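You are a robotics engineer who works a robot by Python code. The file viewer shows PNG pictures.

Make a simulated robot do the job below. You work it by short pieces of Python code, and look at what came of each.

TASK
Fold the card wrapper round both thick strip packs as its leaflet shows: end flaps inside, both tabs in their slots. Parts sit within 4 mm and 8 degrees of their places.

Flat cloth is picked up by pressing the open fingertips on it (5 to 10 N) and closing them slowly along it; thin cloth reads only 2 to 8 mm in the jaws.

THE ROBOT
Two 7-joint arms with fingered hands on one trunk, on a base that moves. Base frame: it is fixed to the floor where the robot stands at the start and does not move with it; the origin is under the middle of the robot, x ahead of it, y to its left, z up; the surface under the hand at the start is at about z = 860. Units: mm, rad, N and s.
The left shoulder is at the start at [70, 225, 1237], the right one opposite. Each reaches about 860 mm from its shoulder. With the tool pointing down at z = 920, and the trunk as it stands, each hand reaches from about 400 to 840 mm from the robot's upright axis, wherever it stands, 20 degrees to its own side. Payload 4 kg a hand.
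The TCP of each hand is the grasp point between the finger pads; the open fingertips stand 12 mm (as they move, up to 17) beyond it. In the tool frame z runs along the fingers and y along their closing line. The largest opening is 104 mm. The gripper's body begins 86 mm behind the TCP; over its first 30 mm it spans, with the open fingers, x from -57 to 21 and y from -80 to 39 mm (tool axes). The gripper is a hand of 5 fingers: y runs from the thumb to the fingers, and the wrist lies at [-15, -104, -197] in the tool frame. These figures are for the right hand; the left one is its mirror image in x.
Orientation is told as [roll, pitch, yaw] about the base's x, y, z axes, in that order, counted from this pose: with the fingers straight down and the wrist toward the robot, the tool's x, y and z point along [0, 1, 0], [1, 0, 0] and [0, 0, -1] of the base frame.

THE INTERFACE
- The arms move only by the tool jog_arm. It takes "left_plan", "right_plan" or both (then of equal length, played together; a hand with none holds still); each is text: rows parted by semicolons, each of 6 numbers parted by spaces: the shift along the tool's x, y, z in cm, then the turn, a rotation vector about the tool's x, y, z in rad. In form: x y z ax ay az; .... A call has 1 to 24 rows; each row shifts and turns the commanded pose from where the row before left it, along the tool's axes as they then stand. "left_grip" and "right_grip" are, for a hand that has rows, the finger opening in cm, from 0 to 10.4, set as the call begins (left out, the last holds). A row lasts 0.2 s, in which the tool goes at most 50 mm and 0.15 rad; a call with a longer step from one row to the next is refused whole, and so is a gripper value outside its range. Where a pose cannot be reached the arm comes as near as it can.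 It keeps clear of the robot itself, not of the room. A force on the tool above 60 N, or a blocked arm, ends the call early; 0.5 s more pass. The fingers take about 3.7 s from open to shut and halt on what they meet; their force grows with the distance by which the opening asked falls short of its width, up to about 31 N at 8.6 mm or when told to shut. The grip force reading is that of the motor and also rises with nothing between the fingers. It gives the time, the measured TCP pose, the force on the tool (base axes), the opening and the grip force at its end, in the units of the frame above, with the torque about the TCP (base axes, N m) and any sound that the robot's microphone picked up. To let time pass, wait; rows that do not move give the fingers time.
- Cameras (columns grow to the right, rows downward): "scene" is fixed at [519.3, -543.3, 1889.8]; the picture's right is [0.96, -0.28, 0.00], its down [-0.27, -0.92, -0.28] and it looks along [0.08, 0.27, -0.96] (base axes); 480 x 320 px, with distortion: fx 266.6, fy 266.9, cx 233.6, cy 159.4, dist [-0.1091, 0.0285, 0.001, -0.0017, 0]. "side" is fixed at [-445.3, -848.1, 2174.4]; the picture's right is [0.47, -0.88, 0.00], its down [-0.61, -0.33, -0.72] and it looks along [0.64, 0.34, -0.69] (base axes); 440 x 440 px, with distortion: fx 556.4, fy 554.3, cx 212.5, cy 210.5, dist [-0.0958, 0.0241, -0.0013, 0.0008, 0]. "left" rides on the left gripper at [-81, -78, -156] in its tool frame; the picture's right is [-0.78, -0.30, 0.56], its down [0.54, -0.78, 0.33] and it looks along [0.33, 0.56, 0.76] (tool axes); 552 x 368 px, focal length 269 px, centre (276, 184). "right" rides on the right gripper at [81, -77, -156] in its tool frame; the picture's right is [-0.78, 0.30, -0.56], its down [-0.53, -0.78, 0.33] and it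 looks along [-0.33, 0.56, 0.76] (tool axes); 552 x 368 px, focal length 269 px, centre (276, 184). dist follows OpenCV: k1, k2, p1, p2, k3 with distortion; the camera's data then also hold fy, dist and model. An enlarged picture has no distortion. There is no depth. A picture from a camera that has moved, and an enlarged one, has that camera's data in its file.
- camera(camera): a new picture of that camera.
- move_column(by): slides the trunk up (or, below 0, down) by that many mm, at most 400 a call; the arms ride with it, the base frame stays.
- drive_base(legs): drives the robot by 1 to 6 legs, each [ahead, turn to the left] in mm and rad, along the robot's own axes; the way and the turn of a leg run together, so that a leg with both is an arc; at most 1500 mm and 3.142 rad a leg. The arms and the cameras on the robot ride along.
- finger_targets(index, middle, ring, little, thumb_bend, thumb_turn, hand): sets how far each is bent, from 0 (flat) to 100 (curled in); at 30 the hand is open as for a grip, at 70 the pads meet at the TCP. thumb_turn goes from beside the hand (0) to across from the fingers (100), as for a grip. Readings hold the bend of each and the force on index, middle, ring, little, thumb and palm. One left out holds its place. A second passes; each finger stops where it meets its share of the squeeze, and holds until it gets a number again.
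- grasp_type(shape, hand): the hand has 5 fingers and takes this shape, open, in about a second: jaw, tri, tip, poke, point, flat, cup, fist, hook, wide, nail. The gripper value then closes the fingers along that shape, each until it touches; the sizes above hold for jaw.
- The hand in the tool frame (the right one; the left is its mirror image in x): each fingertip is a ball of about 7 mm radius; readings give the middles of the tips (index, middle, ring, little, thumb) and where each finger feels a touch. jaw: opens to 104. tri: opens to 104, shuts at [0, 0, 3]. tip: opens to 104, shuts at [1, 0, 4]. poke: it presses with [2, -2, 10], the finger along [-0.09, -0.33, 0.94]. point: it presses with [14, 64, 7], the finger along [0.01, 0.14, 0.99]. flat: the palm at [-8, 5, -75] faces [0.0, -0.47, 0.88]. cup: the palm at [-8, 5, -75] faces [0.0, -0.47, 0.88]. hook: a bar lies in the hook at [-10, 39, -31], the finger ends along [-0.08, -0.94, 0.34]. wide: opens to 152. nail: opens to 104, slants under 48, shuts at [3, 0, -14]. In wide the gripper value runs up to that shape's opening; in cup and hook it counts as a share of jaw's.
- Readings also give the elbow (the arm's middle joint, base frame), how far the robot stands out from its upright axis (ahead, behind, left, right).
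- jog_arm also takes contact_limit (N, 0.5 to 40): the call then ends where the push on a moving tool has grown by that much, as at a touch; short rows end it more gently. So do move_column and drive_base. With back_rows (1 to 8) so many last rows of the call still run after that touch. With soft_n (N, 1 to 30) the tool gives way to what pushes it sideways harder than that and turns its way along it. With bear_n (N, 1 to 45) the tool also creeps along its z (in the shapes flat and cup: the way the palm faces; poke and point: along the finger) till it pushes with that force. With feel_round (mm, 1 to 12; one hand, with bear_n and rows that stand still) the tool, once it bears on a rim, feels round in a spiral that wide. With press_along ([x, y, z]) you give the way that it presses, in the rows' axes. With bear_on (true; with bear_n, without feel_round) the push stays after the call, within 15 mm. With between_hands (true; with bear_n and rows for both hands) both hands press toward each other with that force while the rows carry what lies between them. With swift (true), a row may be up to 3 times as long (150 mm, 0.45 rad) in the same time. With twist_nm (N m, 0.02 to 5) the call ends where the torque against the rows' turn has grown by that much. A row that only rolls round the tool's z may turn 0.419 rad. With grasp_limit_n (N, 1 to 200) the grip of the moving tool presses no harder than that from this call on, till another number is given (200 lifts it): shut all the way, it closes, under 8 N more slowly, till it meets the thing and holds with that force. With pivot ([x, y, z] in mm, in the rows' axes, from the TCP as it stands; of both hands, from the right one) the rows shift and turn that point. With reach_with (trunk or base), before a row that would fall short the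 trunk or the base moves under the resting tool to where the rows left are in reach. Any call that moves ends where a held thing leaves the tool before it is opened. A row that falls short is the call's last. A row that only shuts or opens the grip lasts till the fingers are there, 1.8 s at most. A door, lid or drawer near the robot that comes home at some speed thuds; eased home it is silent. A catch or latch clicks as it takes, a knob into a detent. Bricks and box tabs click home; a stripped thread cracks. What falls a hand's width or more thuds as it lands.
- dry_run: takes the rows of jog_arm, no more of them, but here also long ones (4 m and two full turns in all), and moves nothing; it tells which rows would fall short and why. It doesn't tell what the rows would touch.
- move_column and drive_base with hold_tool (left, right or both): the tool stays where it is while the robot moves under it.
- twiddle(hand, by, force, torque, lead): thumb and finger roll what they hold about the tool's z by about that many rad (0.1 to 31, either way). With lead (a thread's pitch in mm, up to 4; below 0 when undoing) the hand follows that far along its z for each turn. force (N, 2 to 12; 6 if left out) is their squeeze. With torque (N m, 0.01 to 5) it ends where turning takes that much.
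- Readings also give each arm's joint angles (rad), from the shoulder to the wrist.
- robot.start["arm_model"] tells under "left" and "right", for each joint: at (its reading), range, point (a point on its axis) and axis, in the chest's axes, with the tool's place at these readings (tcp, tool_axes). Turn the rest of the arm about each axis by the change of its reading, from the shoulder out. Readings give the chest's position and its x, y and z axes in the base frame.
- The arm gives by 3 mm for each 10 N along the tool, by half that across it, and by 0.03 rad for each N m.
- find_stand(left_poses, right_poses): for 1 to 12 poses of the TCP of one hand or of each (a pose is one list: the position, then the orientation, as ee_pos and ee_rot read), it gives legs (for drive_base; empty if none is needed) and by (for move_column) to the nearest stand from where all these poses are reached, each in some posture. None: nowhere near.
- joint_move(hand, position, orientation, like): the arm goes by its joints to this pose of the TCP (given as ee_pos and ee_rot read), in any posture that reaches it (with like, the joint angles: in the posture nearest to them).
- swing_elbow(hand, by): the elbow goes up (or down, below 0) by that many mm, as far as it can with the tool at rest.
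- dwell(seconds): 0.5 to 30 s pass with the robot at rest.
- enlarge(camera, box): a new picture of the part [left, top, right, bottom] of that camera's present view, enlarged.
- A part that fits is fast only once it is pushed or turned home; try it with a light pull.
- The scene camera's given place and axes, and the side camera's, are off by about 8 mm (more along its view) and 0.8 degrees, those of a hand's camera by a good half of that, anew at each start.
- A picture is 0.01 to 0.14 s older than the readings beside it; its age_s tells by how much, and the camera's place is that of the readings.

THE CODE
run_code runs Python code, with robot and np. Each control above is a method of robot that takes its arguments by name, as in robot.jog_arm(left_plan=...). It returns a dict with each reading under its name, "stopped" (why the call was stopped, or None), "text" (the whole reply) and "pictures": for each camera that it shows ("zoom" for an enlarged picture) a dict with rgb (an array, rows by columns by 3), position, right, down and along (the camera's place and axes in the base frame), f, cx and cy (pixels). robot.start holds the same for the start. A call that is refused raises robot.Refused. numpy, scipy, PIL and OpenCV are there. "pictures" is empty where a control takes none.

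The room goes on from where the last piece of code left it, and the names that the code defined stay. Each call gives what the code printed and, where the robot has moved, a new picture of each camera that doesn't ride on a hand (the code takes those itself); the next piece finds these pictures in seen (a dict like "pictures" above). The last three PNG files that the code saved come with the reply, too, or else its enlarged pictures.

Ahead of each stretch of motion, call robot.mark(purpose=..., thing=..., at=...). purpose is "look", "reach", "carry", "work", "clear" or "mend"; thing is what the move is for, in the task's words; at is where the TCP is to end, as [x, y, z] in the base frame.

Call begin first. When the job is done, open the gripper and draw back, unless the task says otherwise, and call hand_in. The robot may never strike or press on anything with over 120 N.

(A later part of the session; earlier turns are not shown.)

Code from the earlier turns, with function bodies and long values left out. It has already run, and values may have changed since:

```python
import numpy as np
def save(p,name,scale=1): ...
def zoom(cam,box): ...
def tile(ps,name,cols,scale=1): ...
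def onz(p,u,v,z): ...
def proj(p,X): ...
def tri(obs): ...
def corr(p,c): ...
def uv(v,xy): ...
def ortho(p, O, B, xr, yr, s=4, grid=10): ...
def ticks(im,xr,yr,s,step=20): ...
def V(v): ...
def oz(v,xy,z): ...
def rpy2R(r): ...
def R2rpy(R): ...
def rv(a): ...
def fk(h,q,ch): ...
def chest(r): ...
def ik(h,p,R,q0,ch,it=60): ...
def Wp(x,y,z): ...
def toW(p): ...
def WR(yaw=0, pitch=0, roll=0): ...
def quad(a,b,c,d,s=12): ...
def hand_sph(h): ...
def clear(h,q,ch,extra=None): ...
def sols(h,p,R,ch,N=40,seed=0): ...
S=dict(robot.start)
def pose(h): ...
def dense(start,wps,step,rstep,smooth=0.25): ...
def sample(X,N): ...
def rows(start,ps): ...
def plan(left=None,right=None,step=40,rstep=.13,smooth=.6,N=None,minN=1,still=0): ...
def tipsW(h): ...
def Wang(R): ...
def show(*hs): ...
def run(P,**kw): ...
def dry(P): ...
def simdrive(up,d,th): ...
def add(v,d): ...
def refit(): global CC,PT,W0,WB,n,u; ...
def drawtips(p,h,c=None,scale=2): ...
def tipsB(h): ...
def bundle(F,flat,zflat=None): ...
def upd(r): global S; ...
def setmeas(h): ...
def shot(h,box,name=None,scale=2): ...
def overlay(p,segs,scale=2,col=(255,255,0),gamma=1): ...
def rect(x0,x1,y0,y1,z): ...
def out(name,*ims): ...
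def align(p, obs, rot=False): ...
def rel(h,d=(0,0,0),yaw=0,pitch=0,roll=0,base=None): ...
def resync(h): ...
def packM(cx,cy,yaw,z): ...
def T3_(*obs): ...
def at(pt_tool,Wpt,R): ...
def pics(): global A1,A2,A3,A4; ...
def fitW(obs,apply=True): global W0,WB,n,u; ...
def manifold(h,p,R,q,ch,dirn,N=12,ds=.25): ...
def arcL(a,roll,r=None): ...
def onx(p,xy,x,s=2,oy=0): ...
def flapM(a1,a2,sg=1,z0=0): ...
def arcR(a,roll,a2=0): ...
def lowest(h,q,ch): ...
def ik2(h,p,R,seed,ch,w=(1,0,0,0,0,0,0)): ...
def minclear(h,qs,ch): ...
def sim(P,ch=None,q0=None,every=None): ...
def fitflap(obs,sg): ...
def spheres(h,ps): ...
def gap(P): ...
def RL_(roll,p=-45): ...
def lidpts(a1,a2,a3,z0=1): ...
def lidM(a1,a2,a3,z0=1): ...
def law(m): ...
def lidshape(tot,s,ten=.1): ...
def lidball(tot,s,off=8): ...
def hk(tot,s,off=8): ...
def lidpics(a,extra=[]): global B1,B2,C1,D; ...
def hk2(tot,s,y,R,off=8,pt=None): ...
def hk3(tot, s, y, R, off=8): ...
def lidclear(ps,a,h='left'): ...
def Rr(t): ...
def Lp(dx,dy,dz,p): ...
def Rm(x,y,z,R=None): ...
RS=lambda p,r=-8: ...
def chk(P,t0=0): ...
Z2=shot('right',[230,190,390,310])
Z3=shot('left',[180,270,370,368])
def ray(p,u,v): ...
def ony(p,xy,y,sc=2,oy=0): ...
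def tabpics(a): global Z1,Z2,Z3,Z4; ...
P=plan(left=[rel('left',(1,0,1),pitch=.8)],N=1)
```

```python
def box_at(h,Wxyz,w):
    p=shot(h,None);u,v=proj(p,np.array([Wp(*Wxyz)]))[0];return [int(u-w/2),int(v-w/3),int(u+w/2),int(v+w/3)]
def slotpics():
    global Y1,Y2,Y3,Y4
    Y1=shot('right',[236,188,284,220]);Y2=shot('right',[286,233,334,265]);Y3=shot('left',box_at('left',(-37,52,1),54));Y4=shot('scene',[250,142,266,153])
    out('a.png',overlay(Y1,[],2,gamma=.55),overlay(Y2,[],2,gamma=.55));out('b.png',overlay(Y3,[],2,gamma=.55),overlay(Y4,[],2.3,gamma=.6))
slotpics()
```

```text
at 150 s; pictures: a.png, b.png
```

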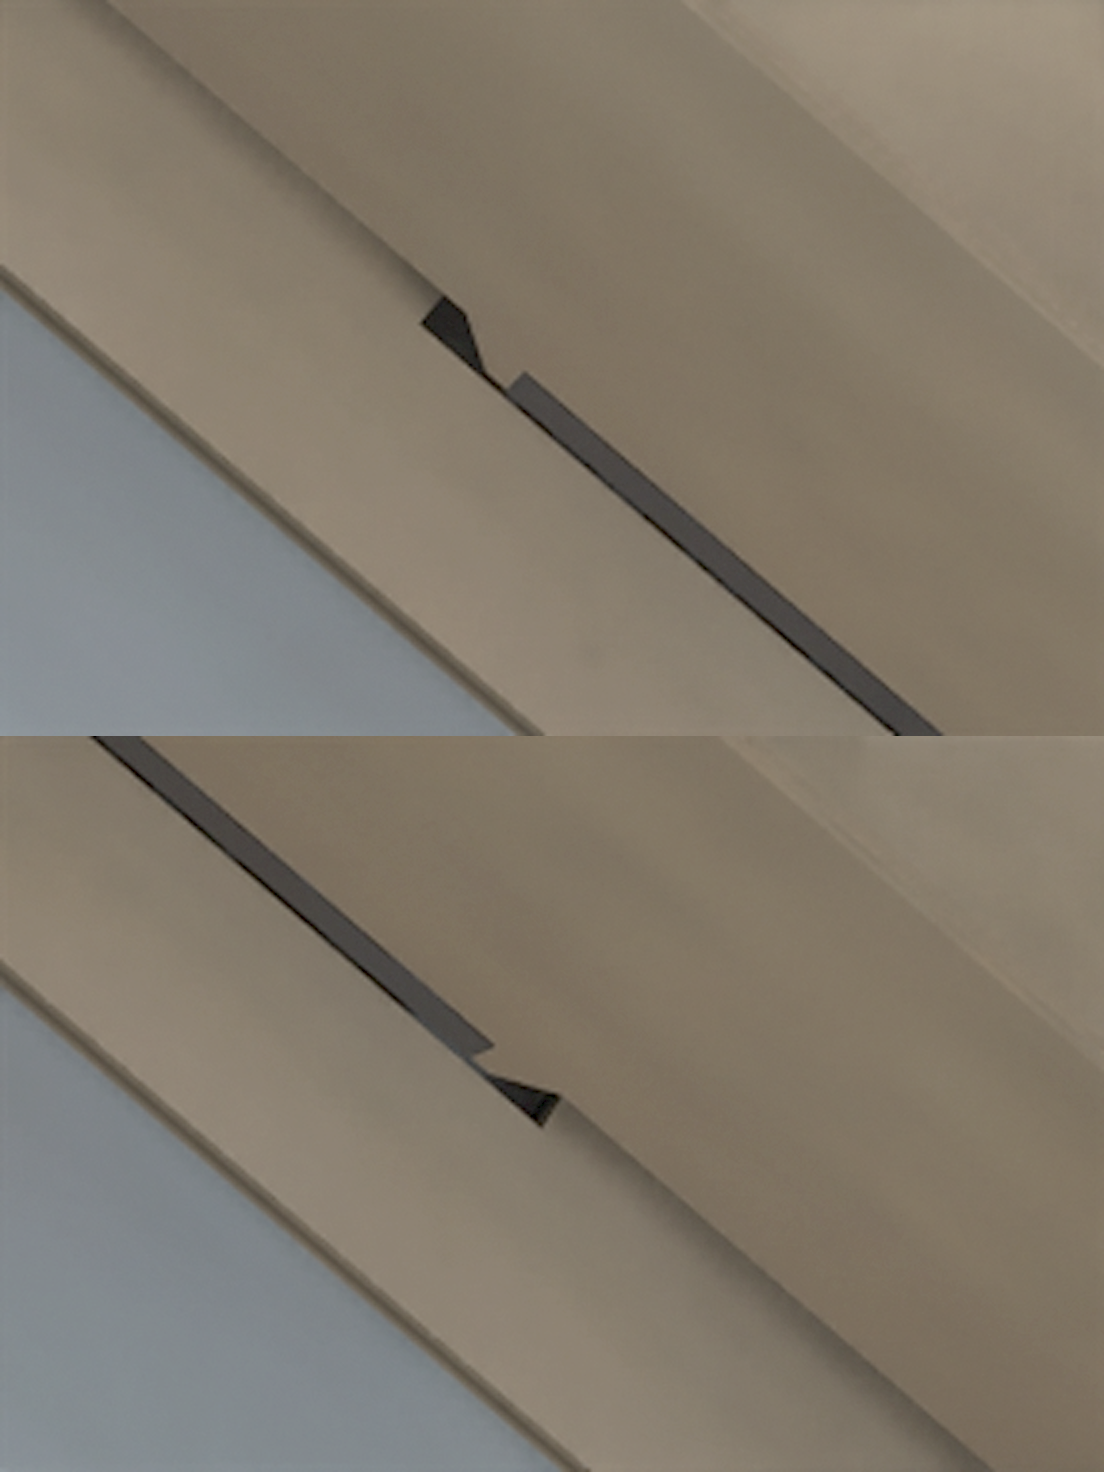

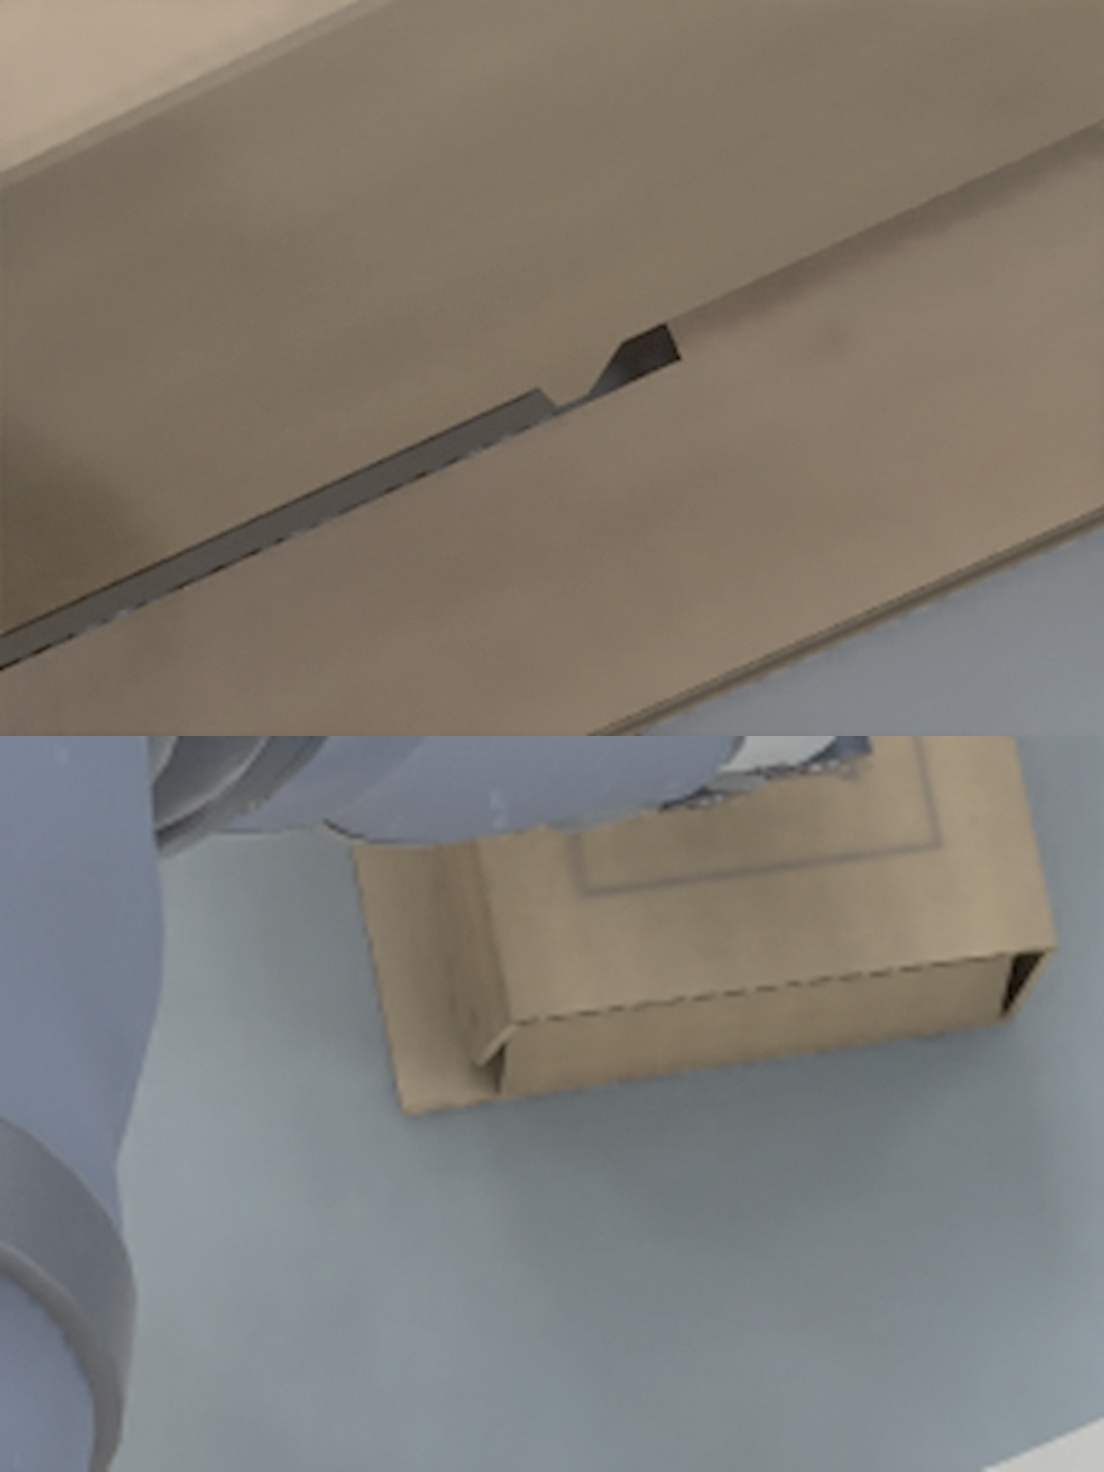

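```python
P=plan(left=[rel('left',(.5,0,-2),pitch=-.8)],right=[Rm(-24,-82,32.5)],N=4,still=2)
robot.mark(purpose='work',thing='tabs into their slots',at=[float(x) for x in P['right'][-1][0]])
r=run(P,contact_limit=20);show()
print([l for l in r['text'].splitlines() if 'sound' in l or 'click' in l])
tabpics((84,96,85));print(S['left_fingertips'],S['left_bend'])
```

```text
extra {'left_mean force': [-2.66, 1.49, 0.4], 'left_touch': [[-7.1, 35.6, 2.8], [11.1, 34.8, 2.7], [27.5, 34.9, 0.2], None, [-1.7, -36.8, 2.9]], 'right_mean force': [1.07, -1.11, 6.49], 'right_touch': [None, [-14.1, 36.8, -4.7], None, None, None]}
t 151.6 stopped: None | chest [260.4, -20.9, 1310.4] []
left W [ 0.1 80.5 19.9] ypr [-0.6 -5.6 -7.9] cmd-meas [ 2.4 -0.1  0.7] F_W [-3.2  1.4 -0.6] T_W [-0.04  0.14 -0.16] open 68.5 gf 8.3 ff [0.9, 3.6, 2.8, 0.0, 9.8, 0.0]
   elbow [567.8, 331.4, 1093.8] q [0.674, 0.614, -1.269, 1.847, 0.133, -1.141, 1.375] {'TY': (200, 34), 'SP': (261, 34), 'AP': (168, 19), 'post': (134, 34)}
   tipsW [[41.8, 73.2, 21.1], [40.3, 91.5, 19.8], [40.6, 107.4, 19.5], [42.6, 124.9, 31.2], [-41.5, 79.0, 13.6]]
right W [-62.4 -81.4  31.9] ypr [14.8  9.1 10. ] cmd-meas [-0.5  1.8 -2.2] F_W [ 1.3 -0.6  5.6] T_W [-0.05 -0.24  0.  ] open 39.7 gf 0.0 ff [0.1, 6.1, 0.0, 0.0, 0.0, 0.0]
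   elbow [488.0, -495.3, 1196.9] q [1.136, 0.738, -1.772, 1.939, 0.59, -0.853, 1.346] {'TY': (54, 9), 'SP': (90, 26), 'AP': (385, 34), 'post': (43, 32)}
   tipsW [[-30.6, -66.4, 46.2], [-23.8, -82.6, 36.7], [-22.7, -101.1, 37.4], [-24.6, -125.3, 49.1], [-23.4, -27.5, 76.1]]
[]
[[-6.9, 41.6, 3.9], [11.4, 40.0, 2.5], [27.2, 40.3, 0.7], [42.9, 43.5, -13.1], [-1.1, -42.0, 2.4]] [44.0, 45.0, 45.0, 43.0, 44.0, 99.0]
at 152 s; pictures: scene, side, a.png, b.png
```

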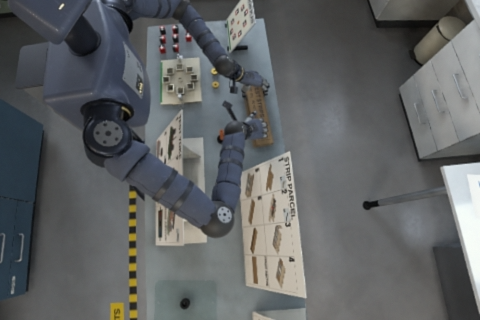

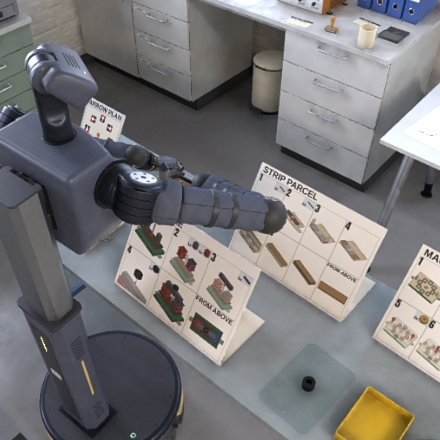

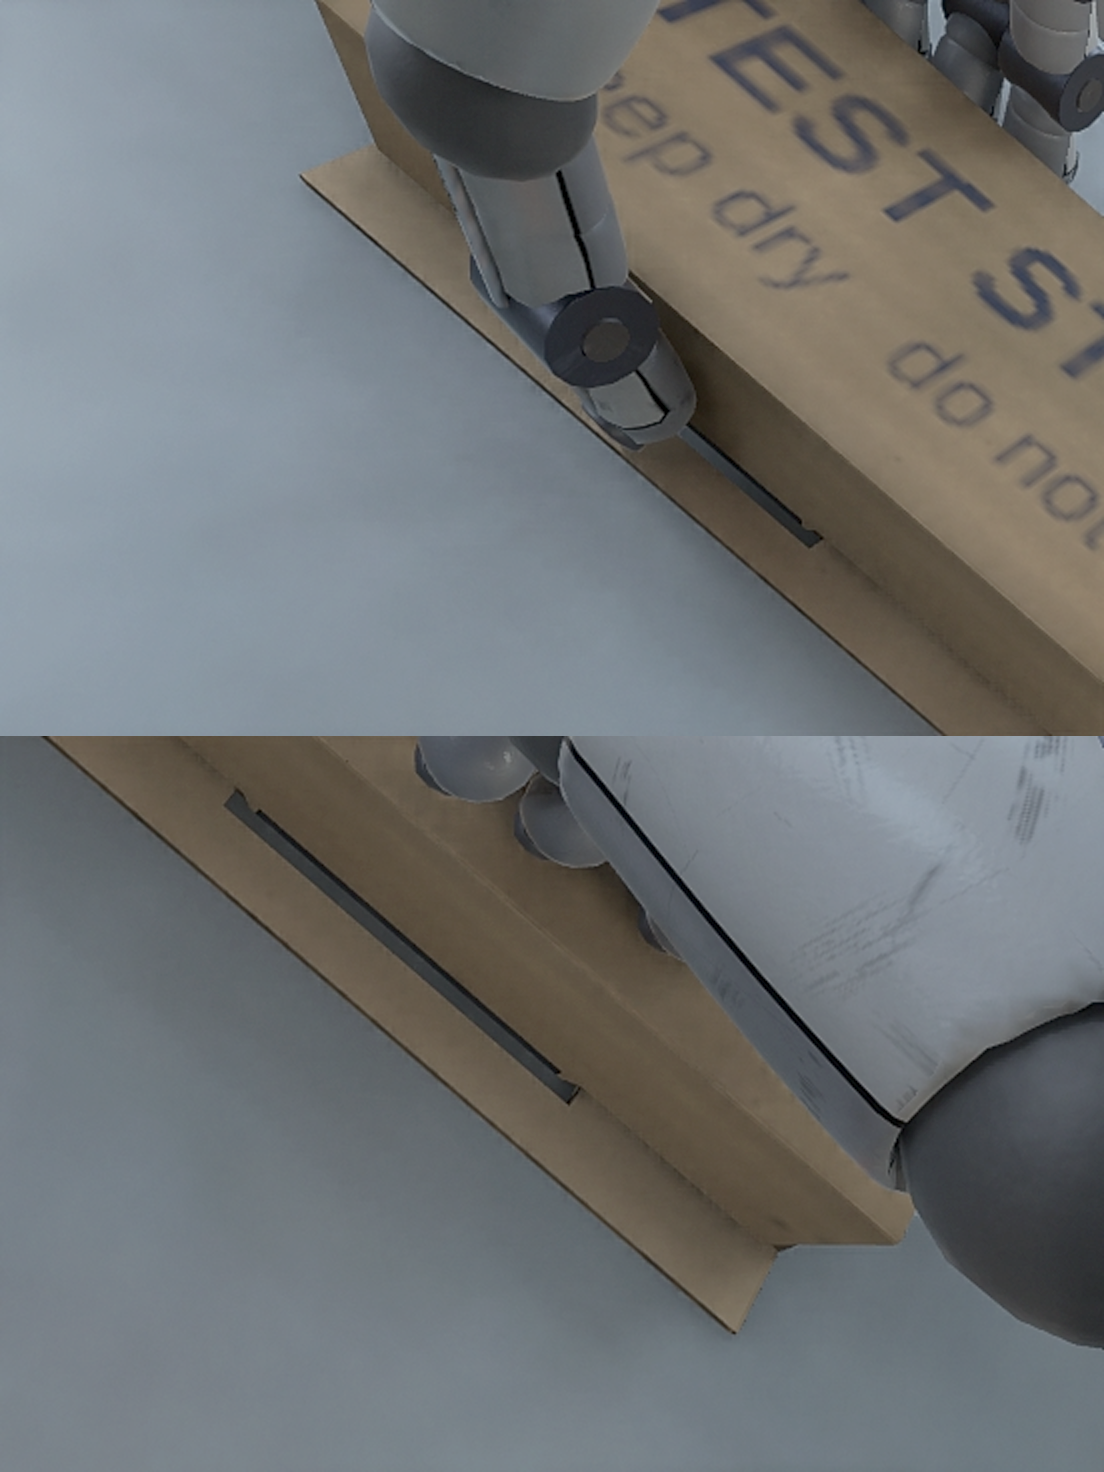

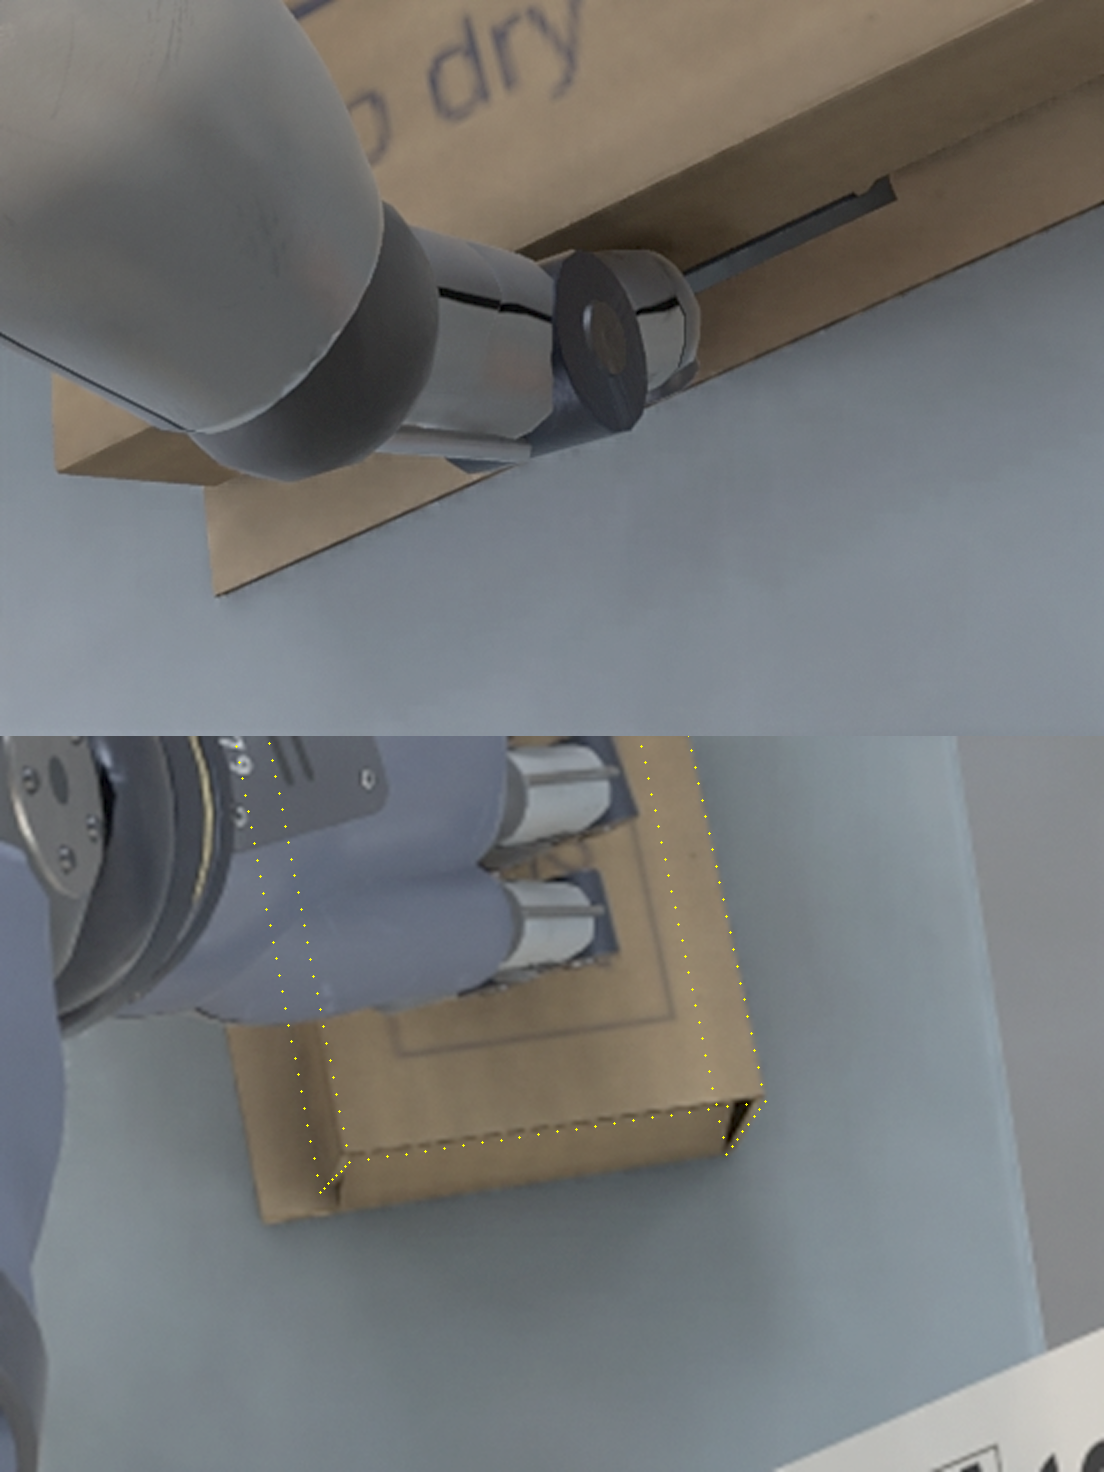

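```python
Yold=(Y1,Y2,Y3,Y4)
def slotpics():
    global Y1,Y2,Y3,Y4
    Y1=shot('right',box_at('right',(-37,-52,3),48));Y2=shot('right',box_at('right',(-37,-130,8),75));Y3=shot('left',box_at('left',(-37,52,1),54));Y4=shot('scene',[250,142,266,153])
    out('a.png',overlay(Y1,[],2,gamma=.55),overlay(Y2,[],2,gamma=.55));out('b.png',overlay(Y3,[],2,gamma=.55),overlay(Y4,[],2.3,gamma=.6))
slotpics()
for Y in (Y1,Y3): print(toW(np.array(Y['position'])).round(1),Y['f'])
```

```text
[-129.3  -46.9  204.9] 3089.5
[-93.1  21.3 170.1] 2746.3
at 152 s; pictures: a.png, b.png
```

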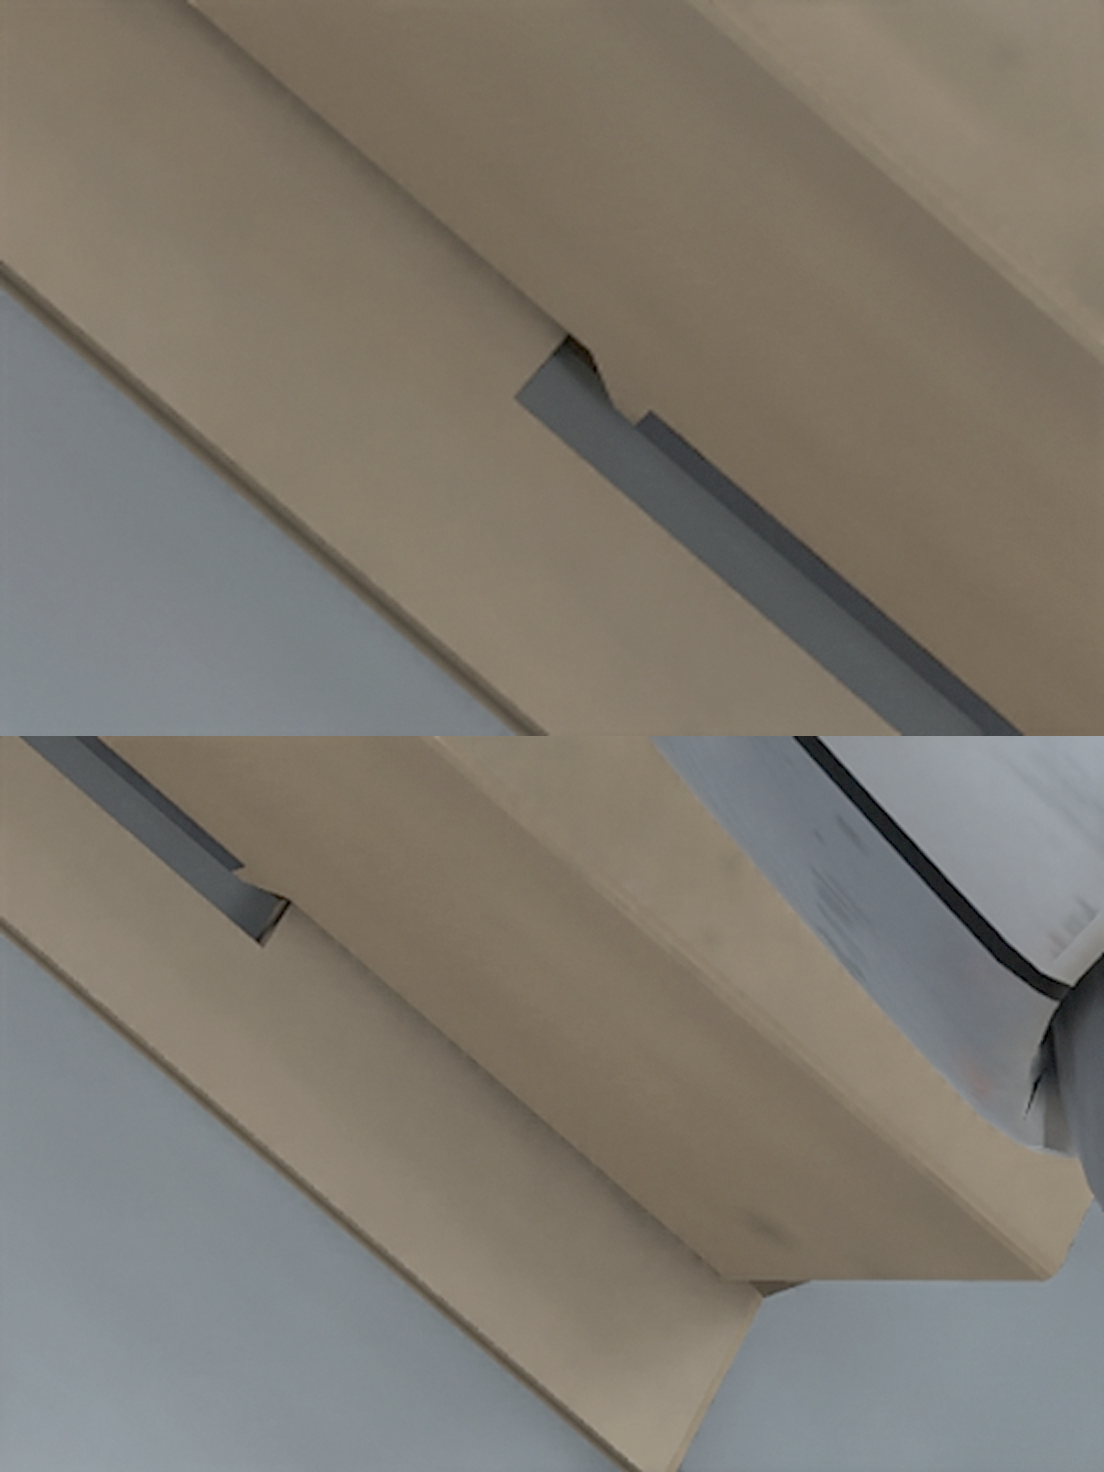

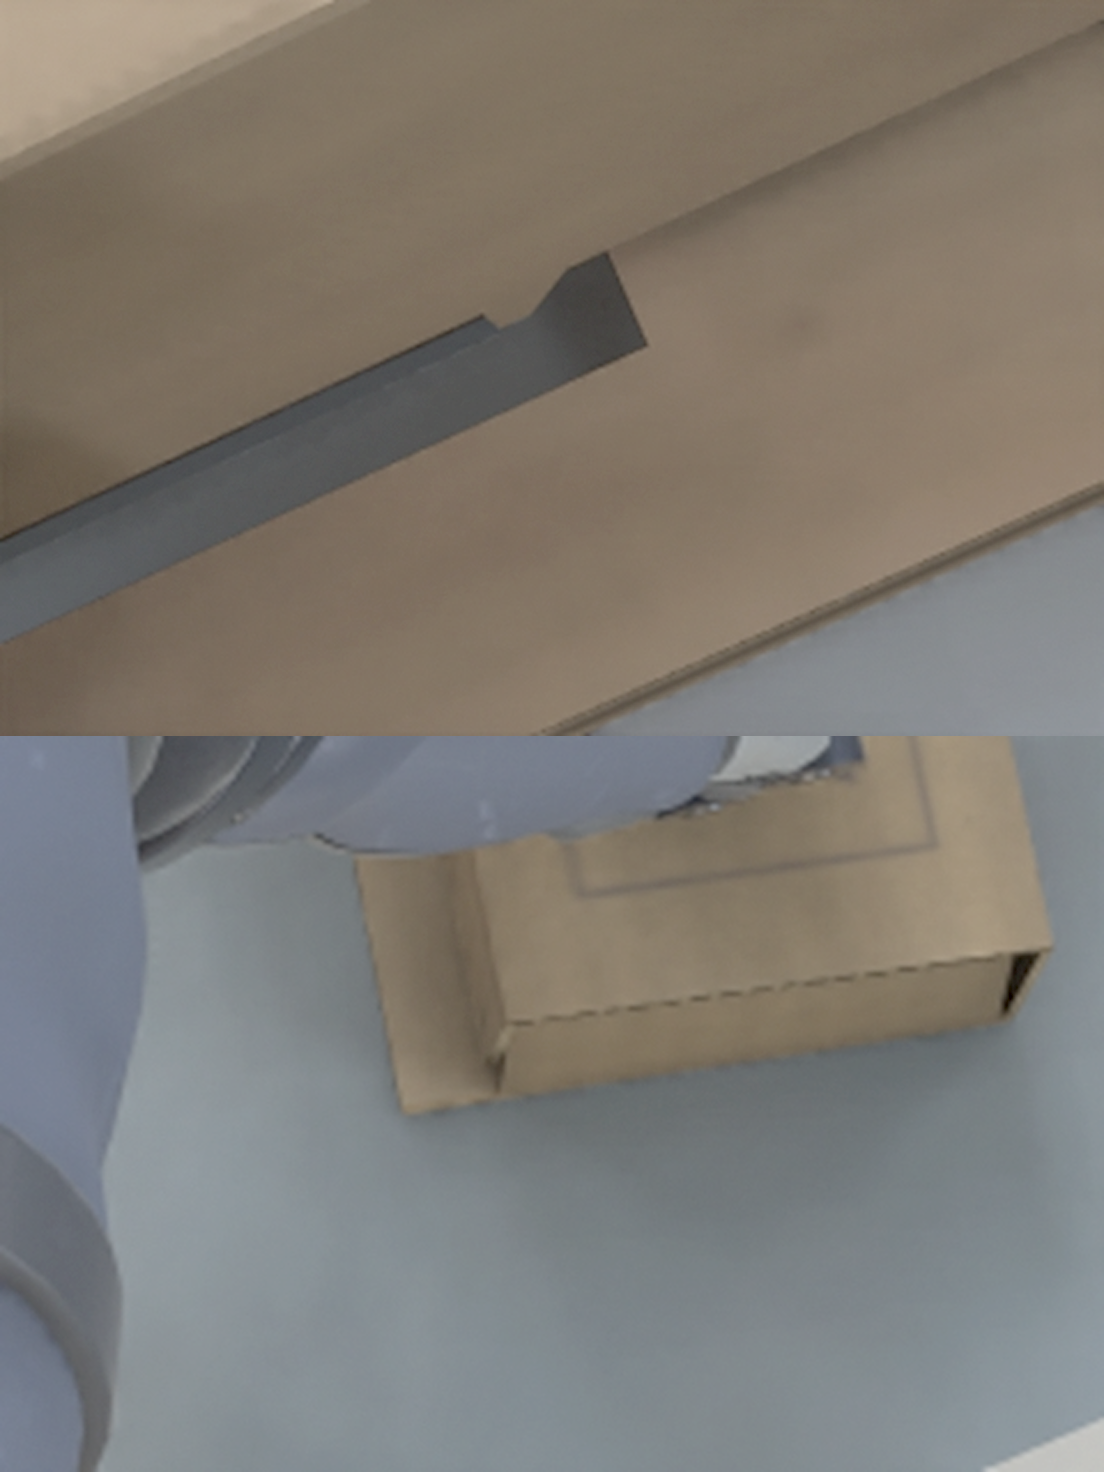

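```python
print('root',ony(Y2,(757,1296),-147.2,2,736),'c3',ony(Y2,(1046,1279),-147.2,2,736),'c3 top',ony(Y2,(1062,1264),-147.2,2,736),'wall corner',ony(Y2,(727,1281),-143.8,2,736))
print('lip corner',ony(Z2,(736,1331),-147.2,2,736))
print('left: lip corner',ony(Z3,(215,595),147.2),'c3',ony(Z3,(58,472),147.2),'wall corner',ony(Z3,(218,486),143.8))
print(r['text'][-900:])
```

```text
root [ -35.2 -147.2    4.1] c3 [ -36.2 -147.2   30.4] c3 top [ -35.3 -147.2   31.1] wall corner [ -37.1 -143.8    7. ]
lip corner [ -47.9 -147.2    4.7]
left: lip corner [-46.3 147.2   0.2] c3 [-34.5 147.2  27. ] wall corner [-34.9 143.8   1.8]
n force: [1.07, -1.11, 6.49]
right_ft_torque: [-0.08, -0.23, 0.0]
right_grip_width: 39.7
right_grasp_force: 0.0
right_shape: hook
right_bend: [60.0, 54.0, 57.0, 68.0, 73.0, 14.0]
right_finger forces: [0.1, 6.1, 0.0, 0.0, 0.0, 0.0]
right_fingertips: [[9.2, 33.0, -16.4], [-9.8, 36.0, -11.0], [-27.4, 31.8, -15.0], [-47.4, 22.0, -30.2], [50.3, 47.5, -40.0]]
right_touch: [-, [-14.1, 36.8, -4.7], -, -, -]
right_joint angles: [1.136, 0.738, -1.772, 1.939, 0.59, -0.853, 1.346]
right_elbow: [488.0, -495.3, 1196.9]
left joints allow a turn about the tool's z of: [1.047, -2.094]
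right joints allow a turn about the tool's z of: [2.269, -0.524]
trunk travel left (down, up): [-805.0, 135.0]
robot x, y, heading: [259.2, -18.8, -0.165]
stands out: [582.0, 270.0, 470.0, 502.0]
chest position: [260.4, -20.9, 1310.4]
chest axes: [[0.9868, -0.1617, 0.0006], [0.1617, 0.9868, -0.0001], [-0.0006, 0.0002, 1.0]]
at 152 s; pictures: none, as the robot has not moved
```

```python
P=plan(left=[rel('left',(-1.6,0,0))],right=[rel('right',(-1.2,0,1.5))],N=2,still=2)
r=run(P);show()
print([l for l in r['text'].splitlines() if 'sound' in l or 'click' in l])
slotpics();print(S['left_fingertips'],S['left_bend'])
```

```text
extra {'left_mean force': [-1.05, 0.43, -0.14], 'left_touch': [[-7.1, 34.8, 2.6], [10.9, 35.5, 2.4], [27.1, 36.6, 0.0], None, [-1.6, -36.0, 4.5]], 'right_mean force': [1.4, -0.71, 5.34], 'right_touch': [None, [-14.7, 32.6, -3.7], None, None, None]}
t 152.6 stopped: None | chest [260.9, -20.9, 1310.4] []
left W [-0.3 80.5 19.9] ypr [-0.6 -5.6 -8. ] cmd-meas [ 1.2 -0.1  0.7] F_W [-0.4  0.  -0.2] T_W [ 0.02  0.14 -0.19] open 68.5 gf 8.2 ff [1.1, 4.1, 3.1, 0.0, 8.7, 0.1]
   elbow [567.8, 331.4, 1093.8] q [0.672, 0.616, -1.269, 1.85, 0.131, -1.143, 1.377] {'TY': (200, 34), 'SP': (261, 34), 'AP': (168, 19), 'post': (134, 34)}
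   tipsW [[41.3, 73.1, 20.8], [39.9, 91.6, 19.8], [40.2, 107.5, 19.4], [42.2, 124.9, 31.1], [-41.9, 79.0, 13.6]]
right W [-63.9 -80.5  32.6] ypr [14.8  9.2  9.9] cmd-meas [-0.2  0.8 -1.4] F_W [ 2.  -0.4  6.2] T_W [-0.05 -0.2  -0.01] open 39.9 gf 0.0 ff [0.0, 5.6, 0.0, 0.0, 0.1, 0.0]
   elbow [487.9, -497.2, 1198.2] q [1.138, 0.74, -1.772, 1.944, 0.592, -0.857, 1.346] {'TY': (55, 9), 'SP': (90, 26), 'AP': (386, 34), 'post': (42, 32)}
   tipsW [[-32.1, -65.4, 46.9], [-24.3, -81.3, 37.6], [-24.3, -100.1, 38.0], [-26.2, -124.3, 49.7], [-24.9, -26.5, 76.7]]
[]
[[-7.0, 41.5, 4.2], [11.4, 40.0, 2.5], [27.2, 40.3, 0.7], [42.9, 43.5, -13.1], [-1.1, -42.0, 2.4]] [44.0, 45.0, 45.0, 43.0, 45.0, 99.0]
at 153 s; pictures: scene, side, a.png, b.png
```

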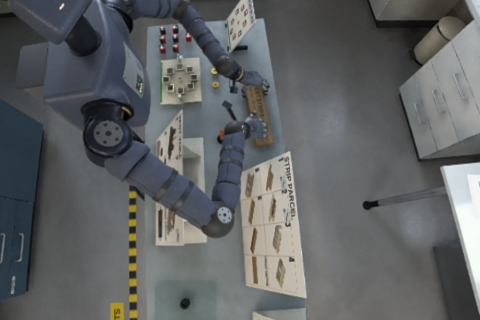

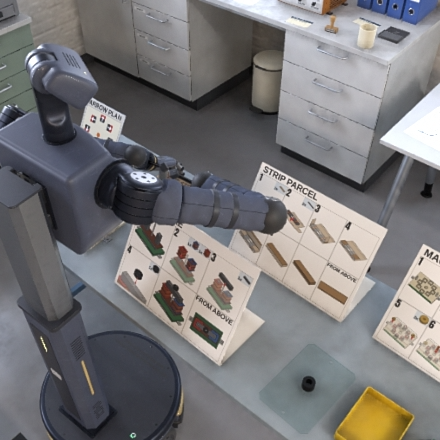

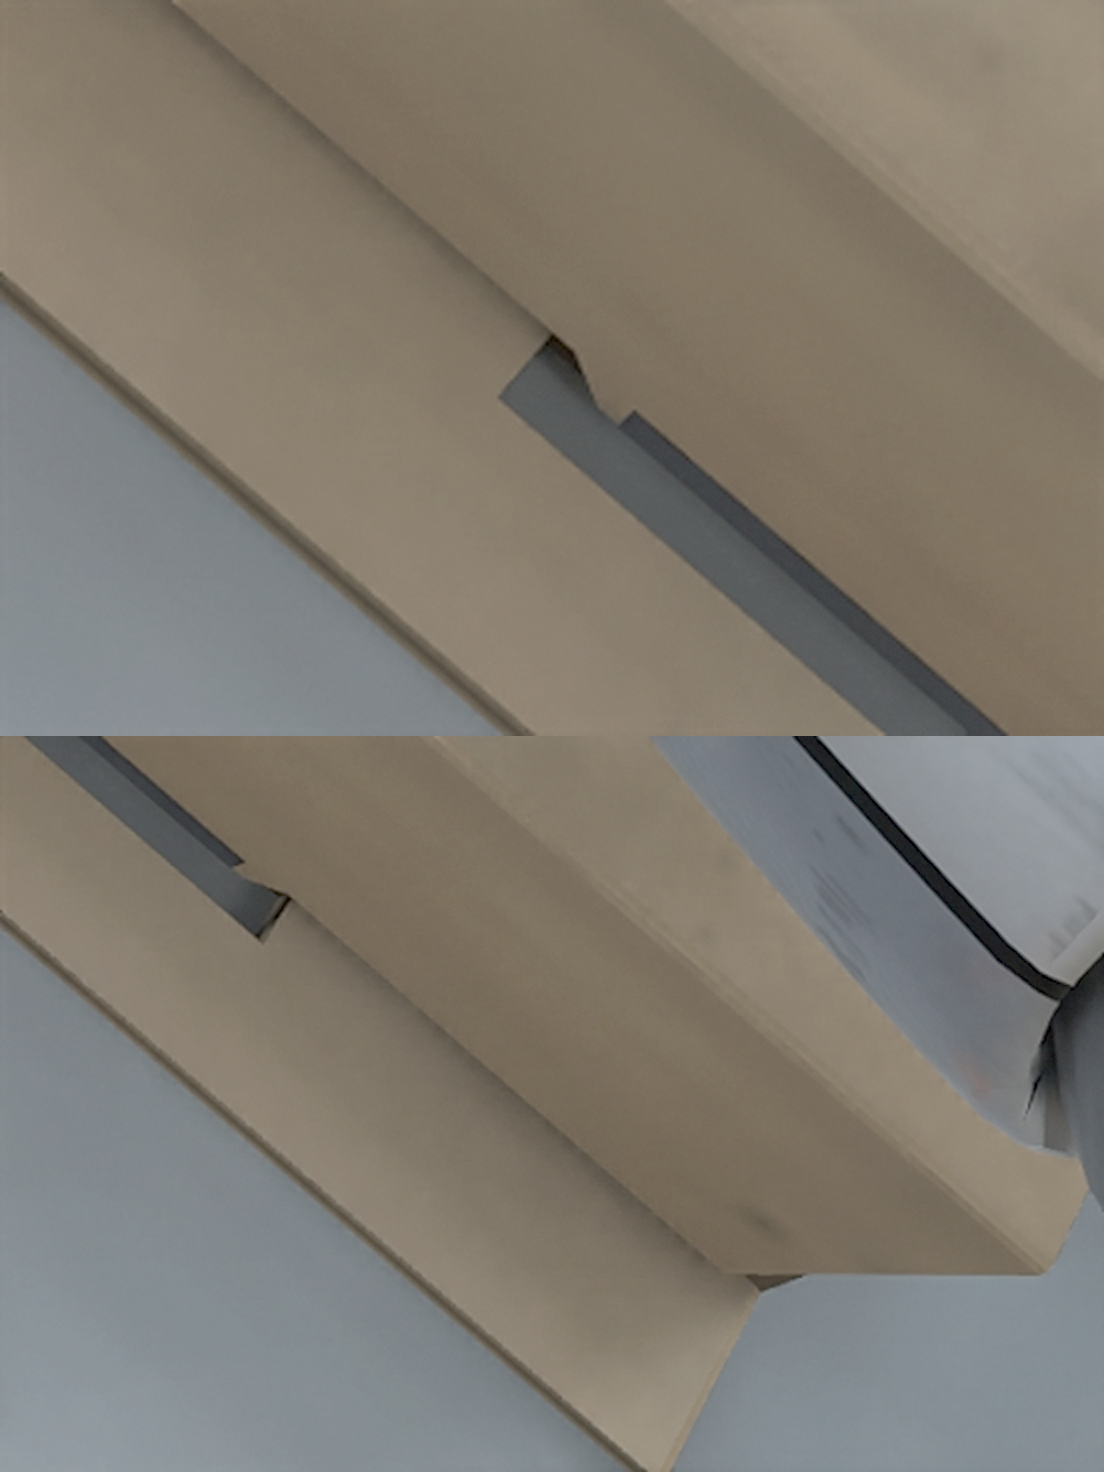

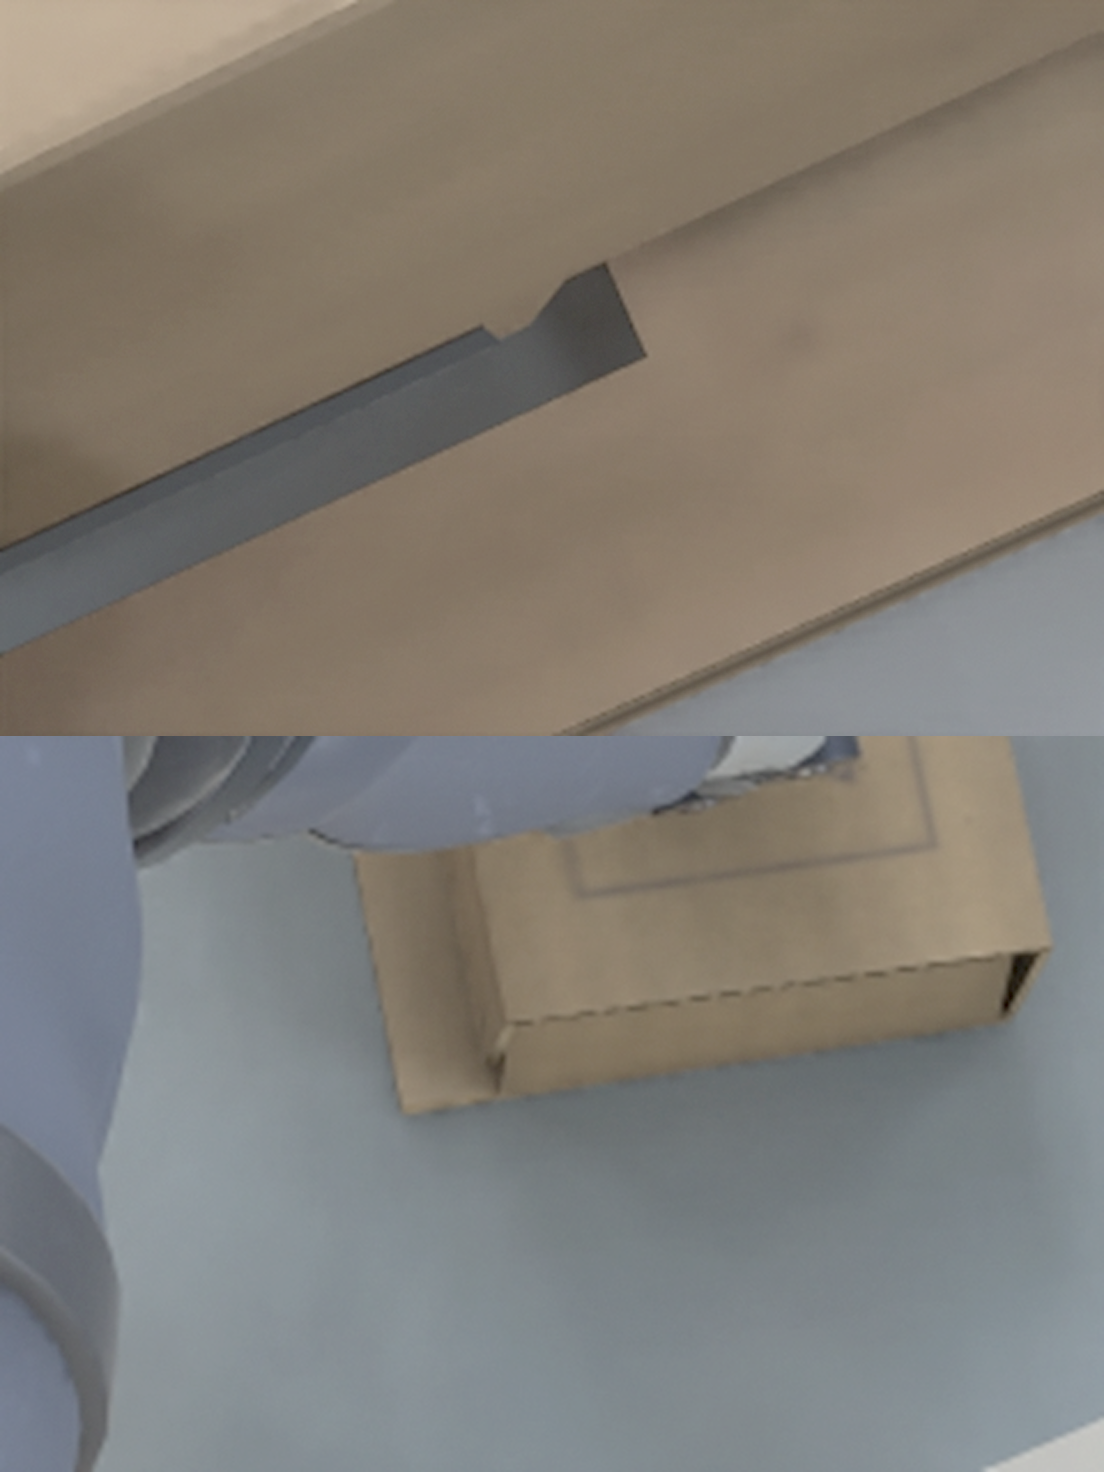

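```python
r=upd(robot.finger_targets(thumb_bend=43.5,hand='left'));show()
print([l for l in r['text'].splitlines() if 'sound' in l or 'click' in l])
slotpics();print(S['left_fingertips'],S['left_bend'])
```

```text
extra {'left_mean force': [0.12, 0.05, -0.08], 'left_touch': [None, [10.9, 34.6, 3.2], [27.7, 35.2, -0.7], None, [0.4, -37.0, 3.4]], 'right_mean force': [1.07, -1.25, 4.72], 'right_touch': [None, [-13.6, 32.6, -3.5], None, None, None], 'heard': 'click, click, click, click'}
t 153.9 stopped: None | chest [261.0, -20.8, 1309.9] [('heard', 'click, click, click, click')]
left W [-0.1 80.5 19.5] ypr [-0.4 -5.7 -7.9] cmd-meas [ 1.  -0.   1.1] F_W [-0.8 -0.  -0.2] T_W [-0.01  0.03 -0.04] open 72.3 gf 2.2 ff [0.0, 1.2, 0.3, 0.1, 1.8, 0.0]
   elbow [566.2, 333.9, 1091.6] q [0.67, 0.613, -1.269, 1.85, 0.124, -1.147, 1.382] {'TY': (199, 34), 'SP': (260, 34), 'AP': (169, 19), 'post': (132, 34)}
   tipsW [[42.5, 73.8, 20.7], [41.0, 91.3, 19.1], [42.0, 106.9, 20.6], [42.2, 125.0, 30.9], [-44.7, 80.1, 12.0]]
right W [-64.3 -80.9  32.2] ypr [14.6  9.5 10.1] cmd-meas [ 0.2  1.2 -1. ] F_W [ 1.1 -1.5  4.7] T_W [-0.02 -0.14 -0.05] open 39.9 gf 0.0 ff [0.0, 4.1, 0.0, 0.0, 0.1, 0.1]
   elbow [488.3, -495.1, 1199.9] q [1.138, 0.742, -1.772, 1.944, 0.592, -0.859, 1.347] {'TY': (54, 9), 'SP': (89, 26), 'AP': (386, 34), 'post': (43, 32)}
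   tipsW [[-32.4, -65.9, 46.3], [-25.4, -82.1, 35.9], [-24.6, -100.6, 37.4], [-26.5, -124.9, 49.1], [-24.9, -27.1, 76.3]]
['heard: click, click, click, click']
[[-6.4, 42.4, 4.0], [11.1, 40.9, 3.0], [26.4, 42.2, -0.5], [42.9, 43.5, -13.1], [0.3, -45.1, 3.0]] [43.0, 44.0, 44.0, 43.0, 42.0, 99.0]
at 154 s; pictures: scene, side, a.png, b.png
```

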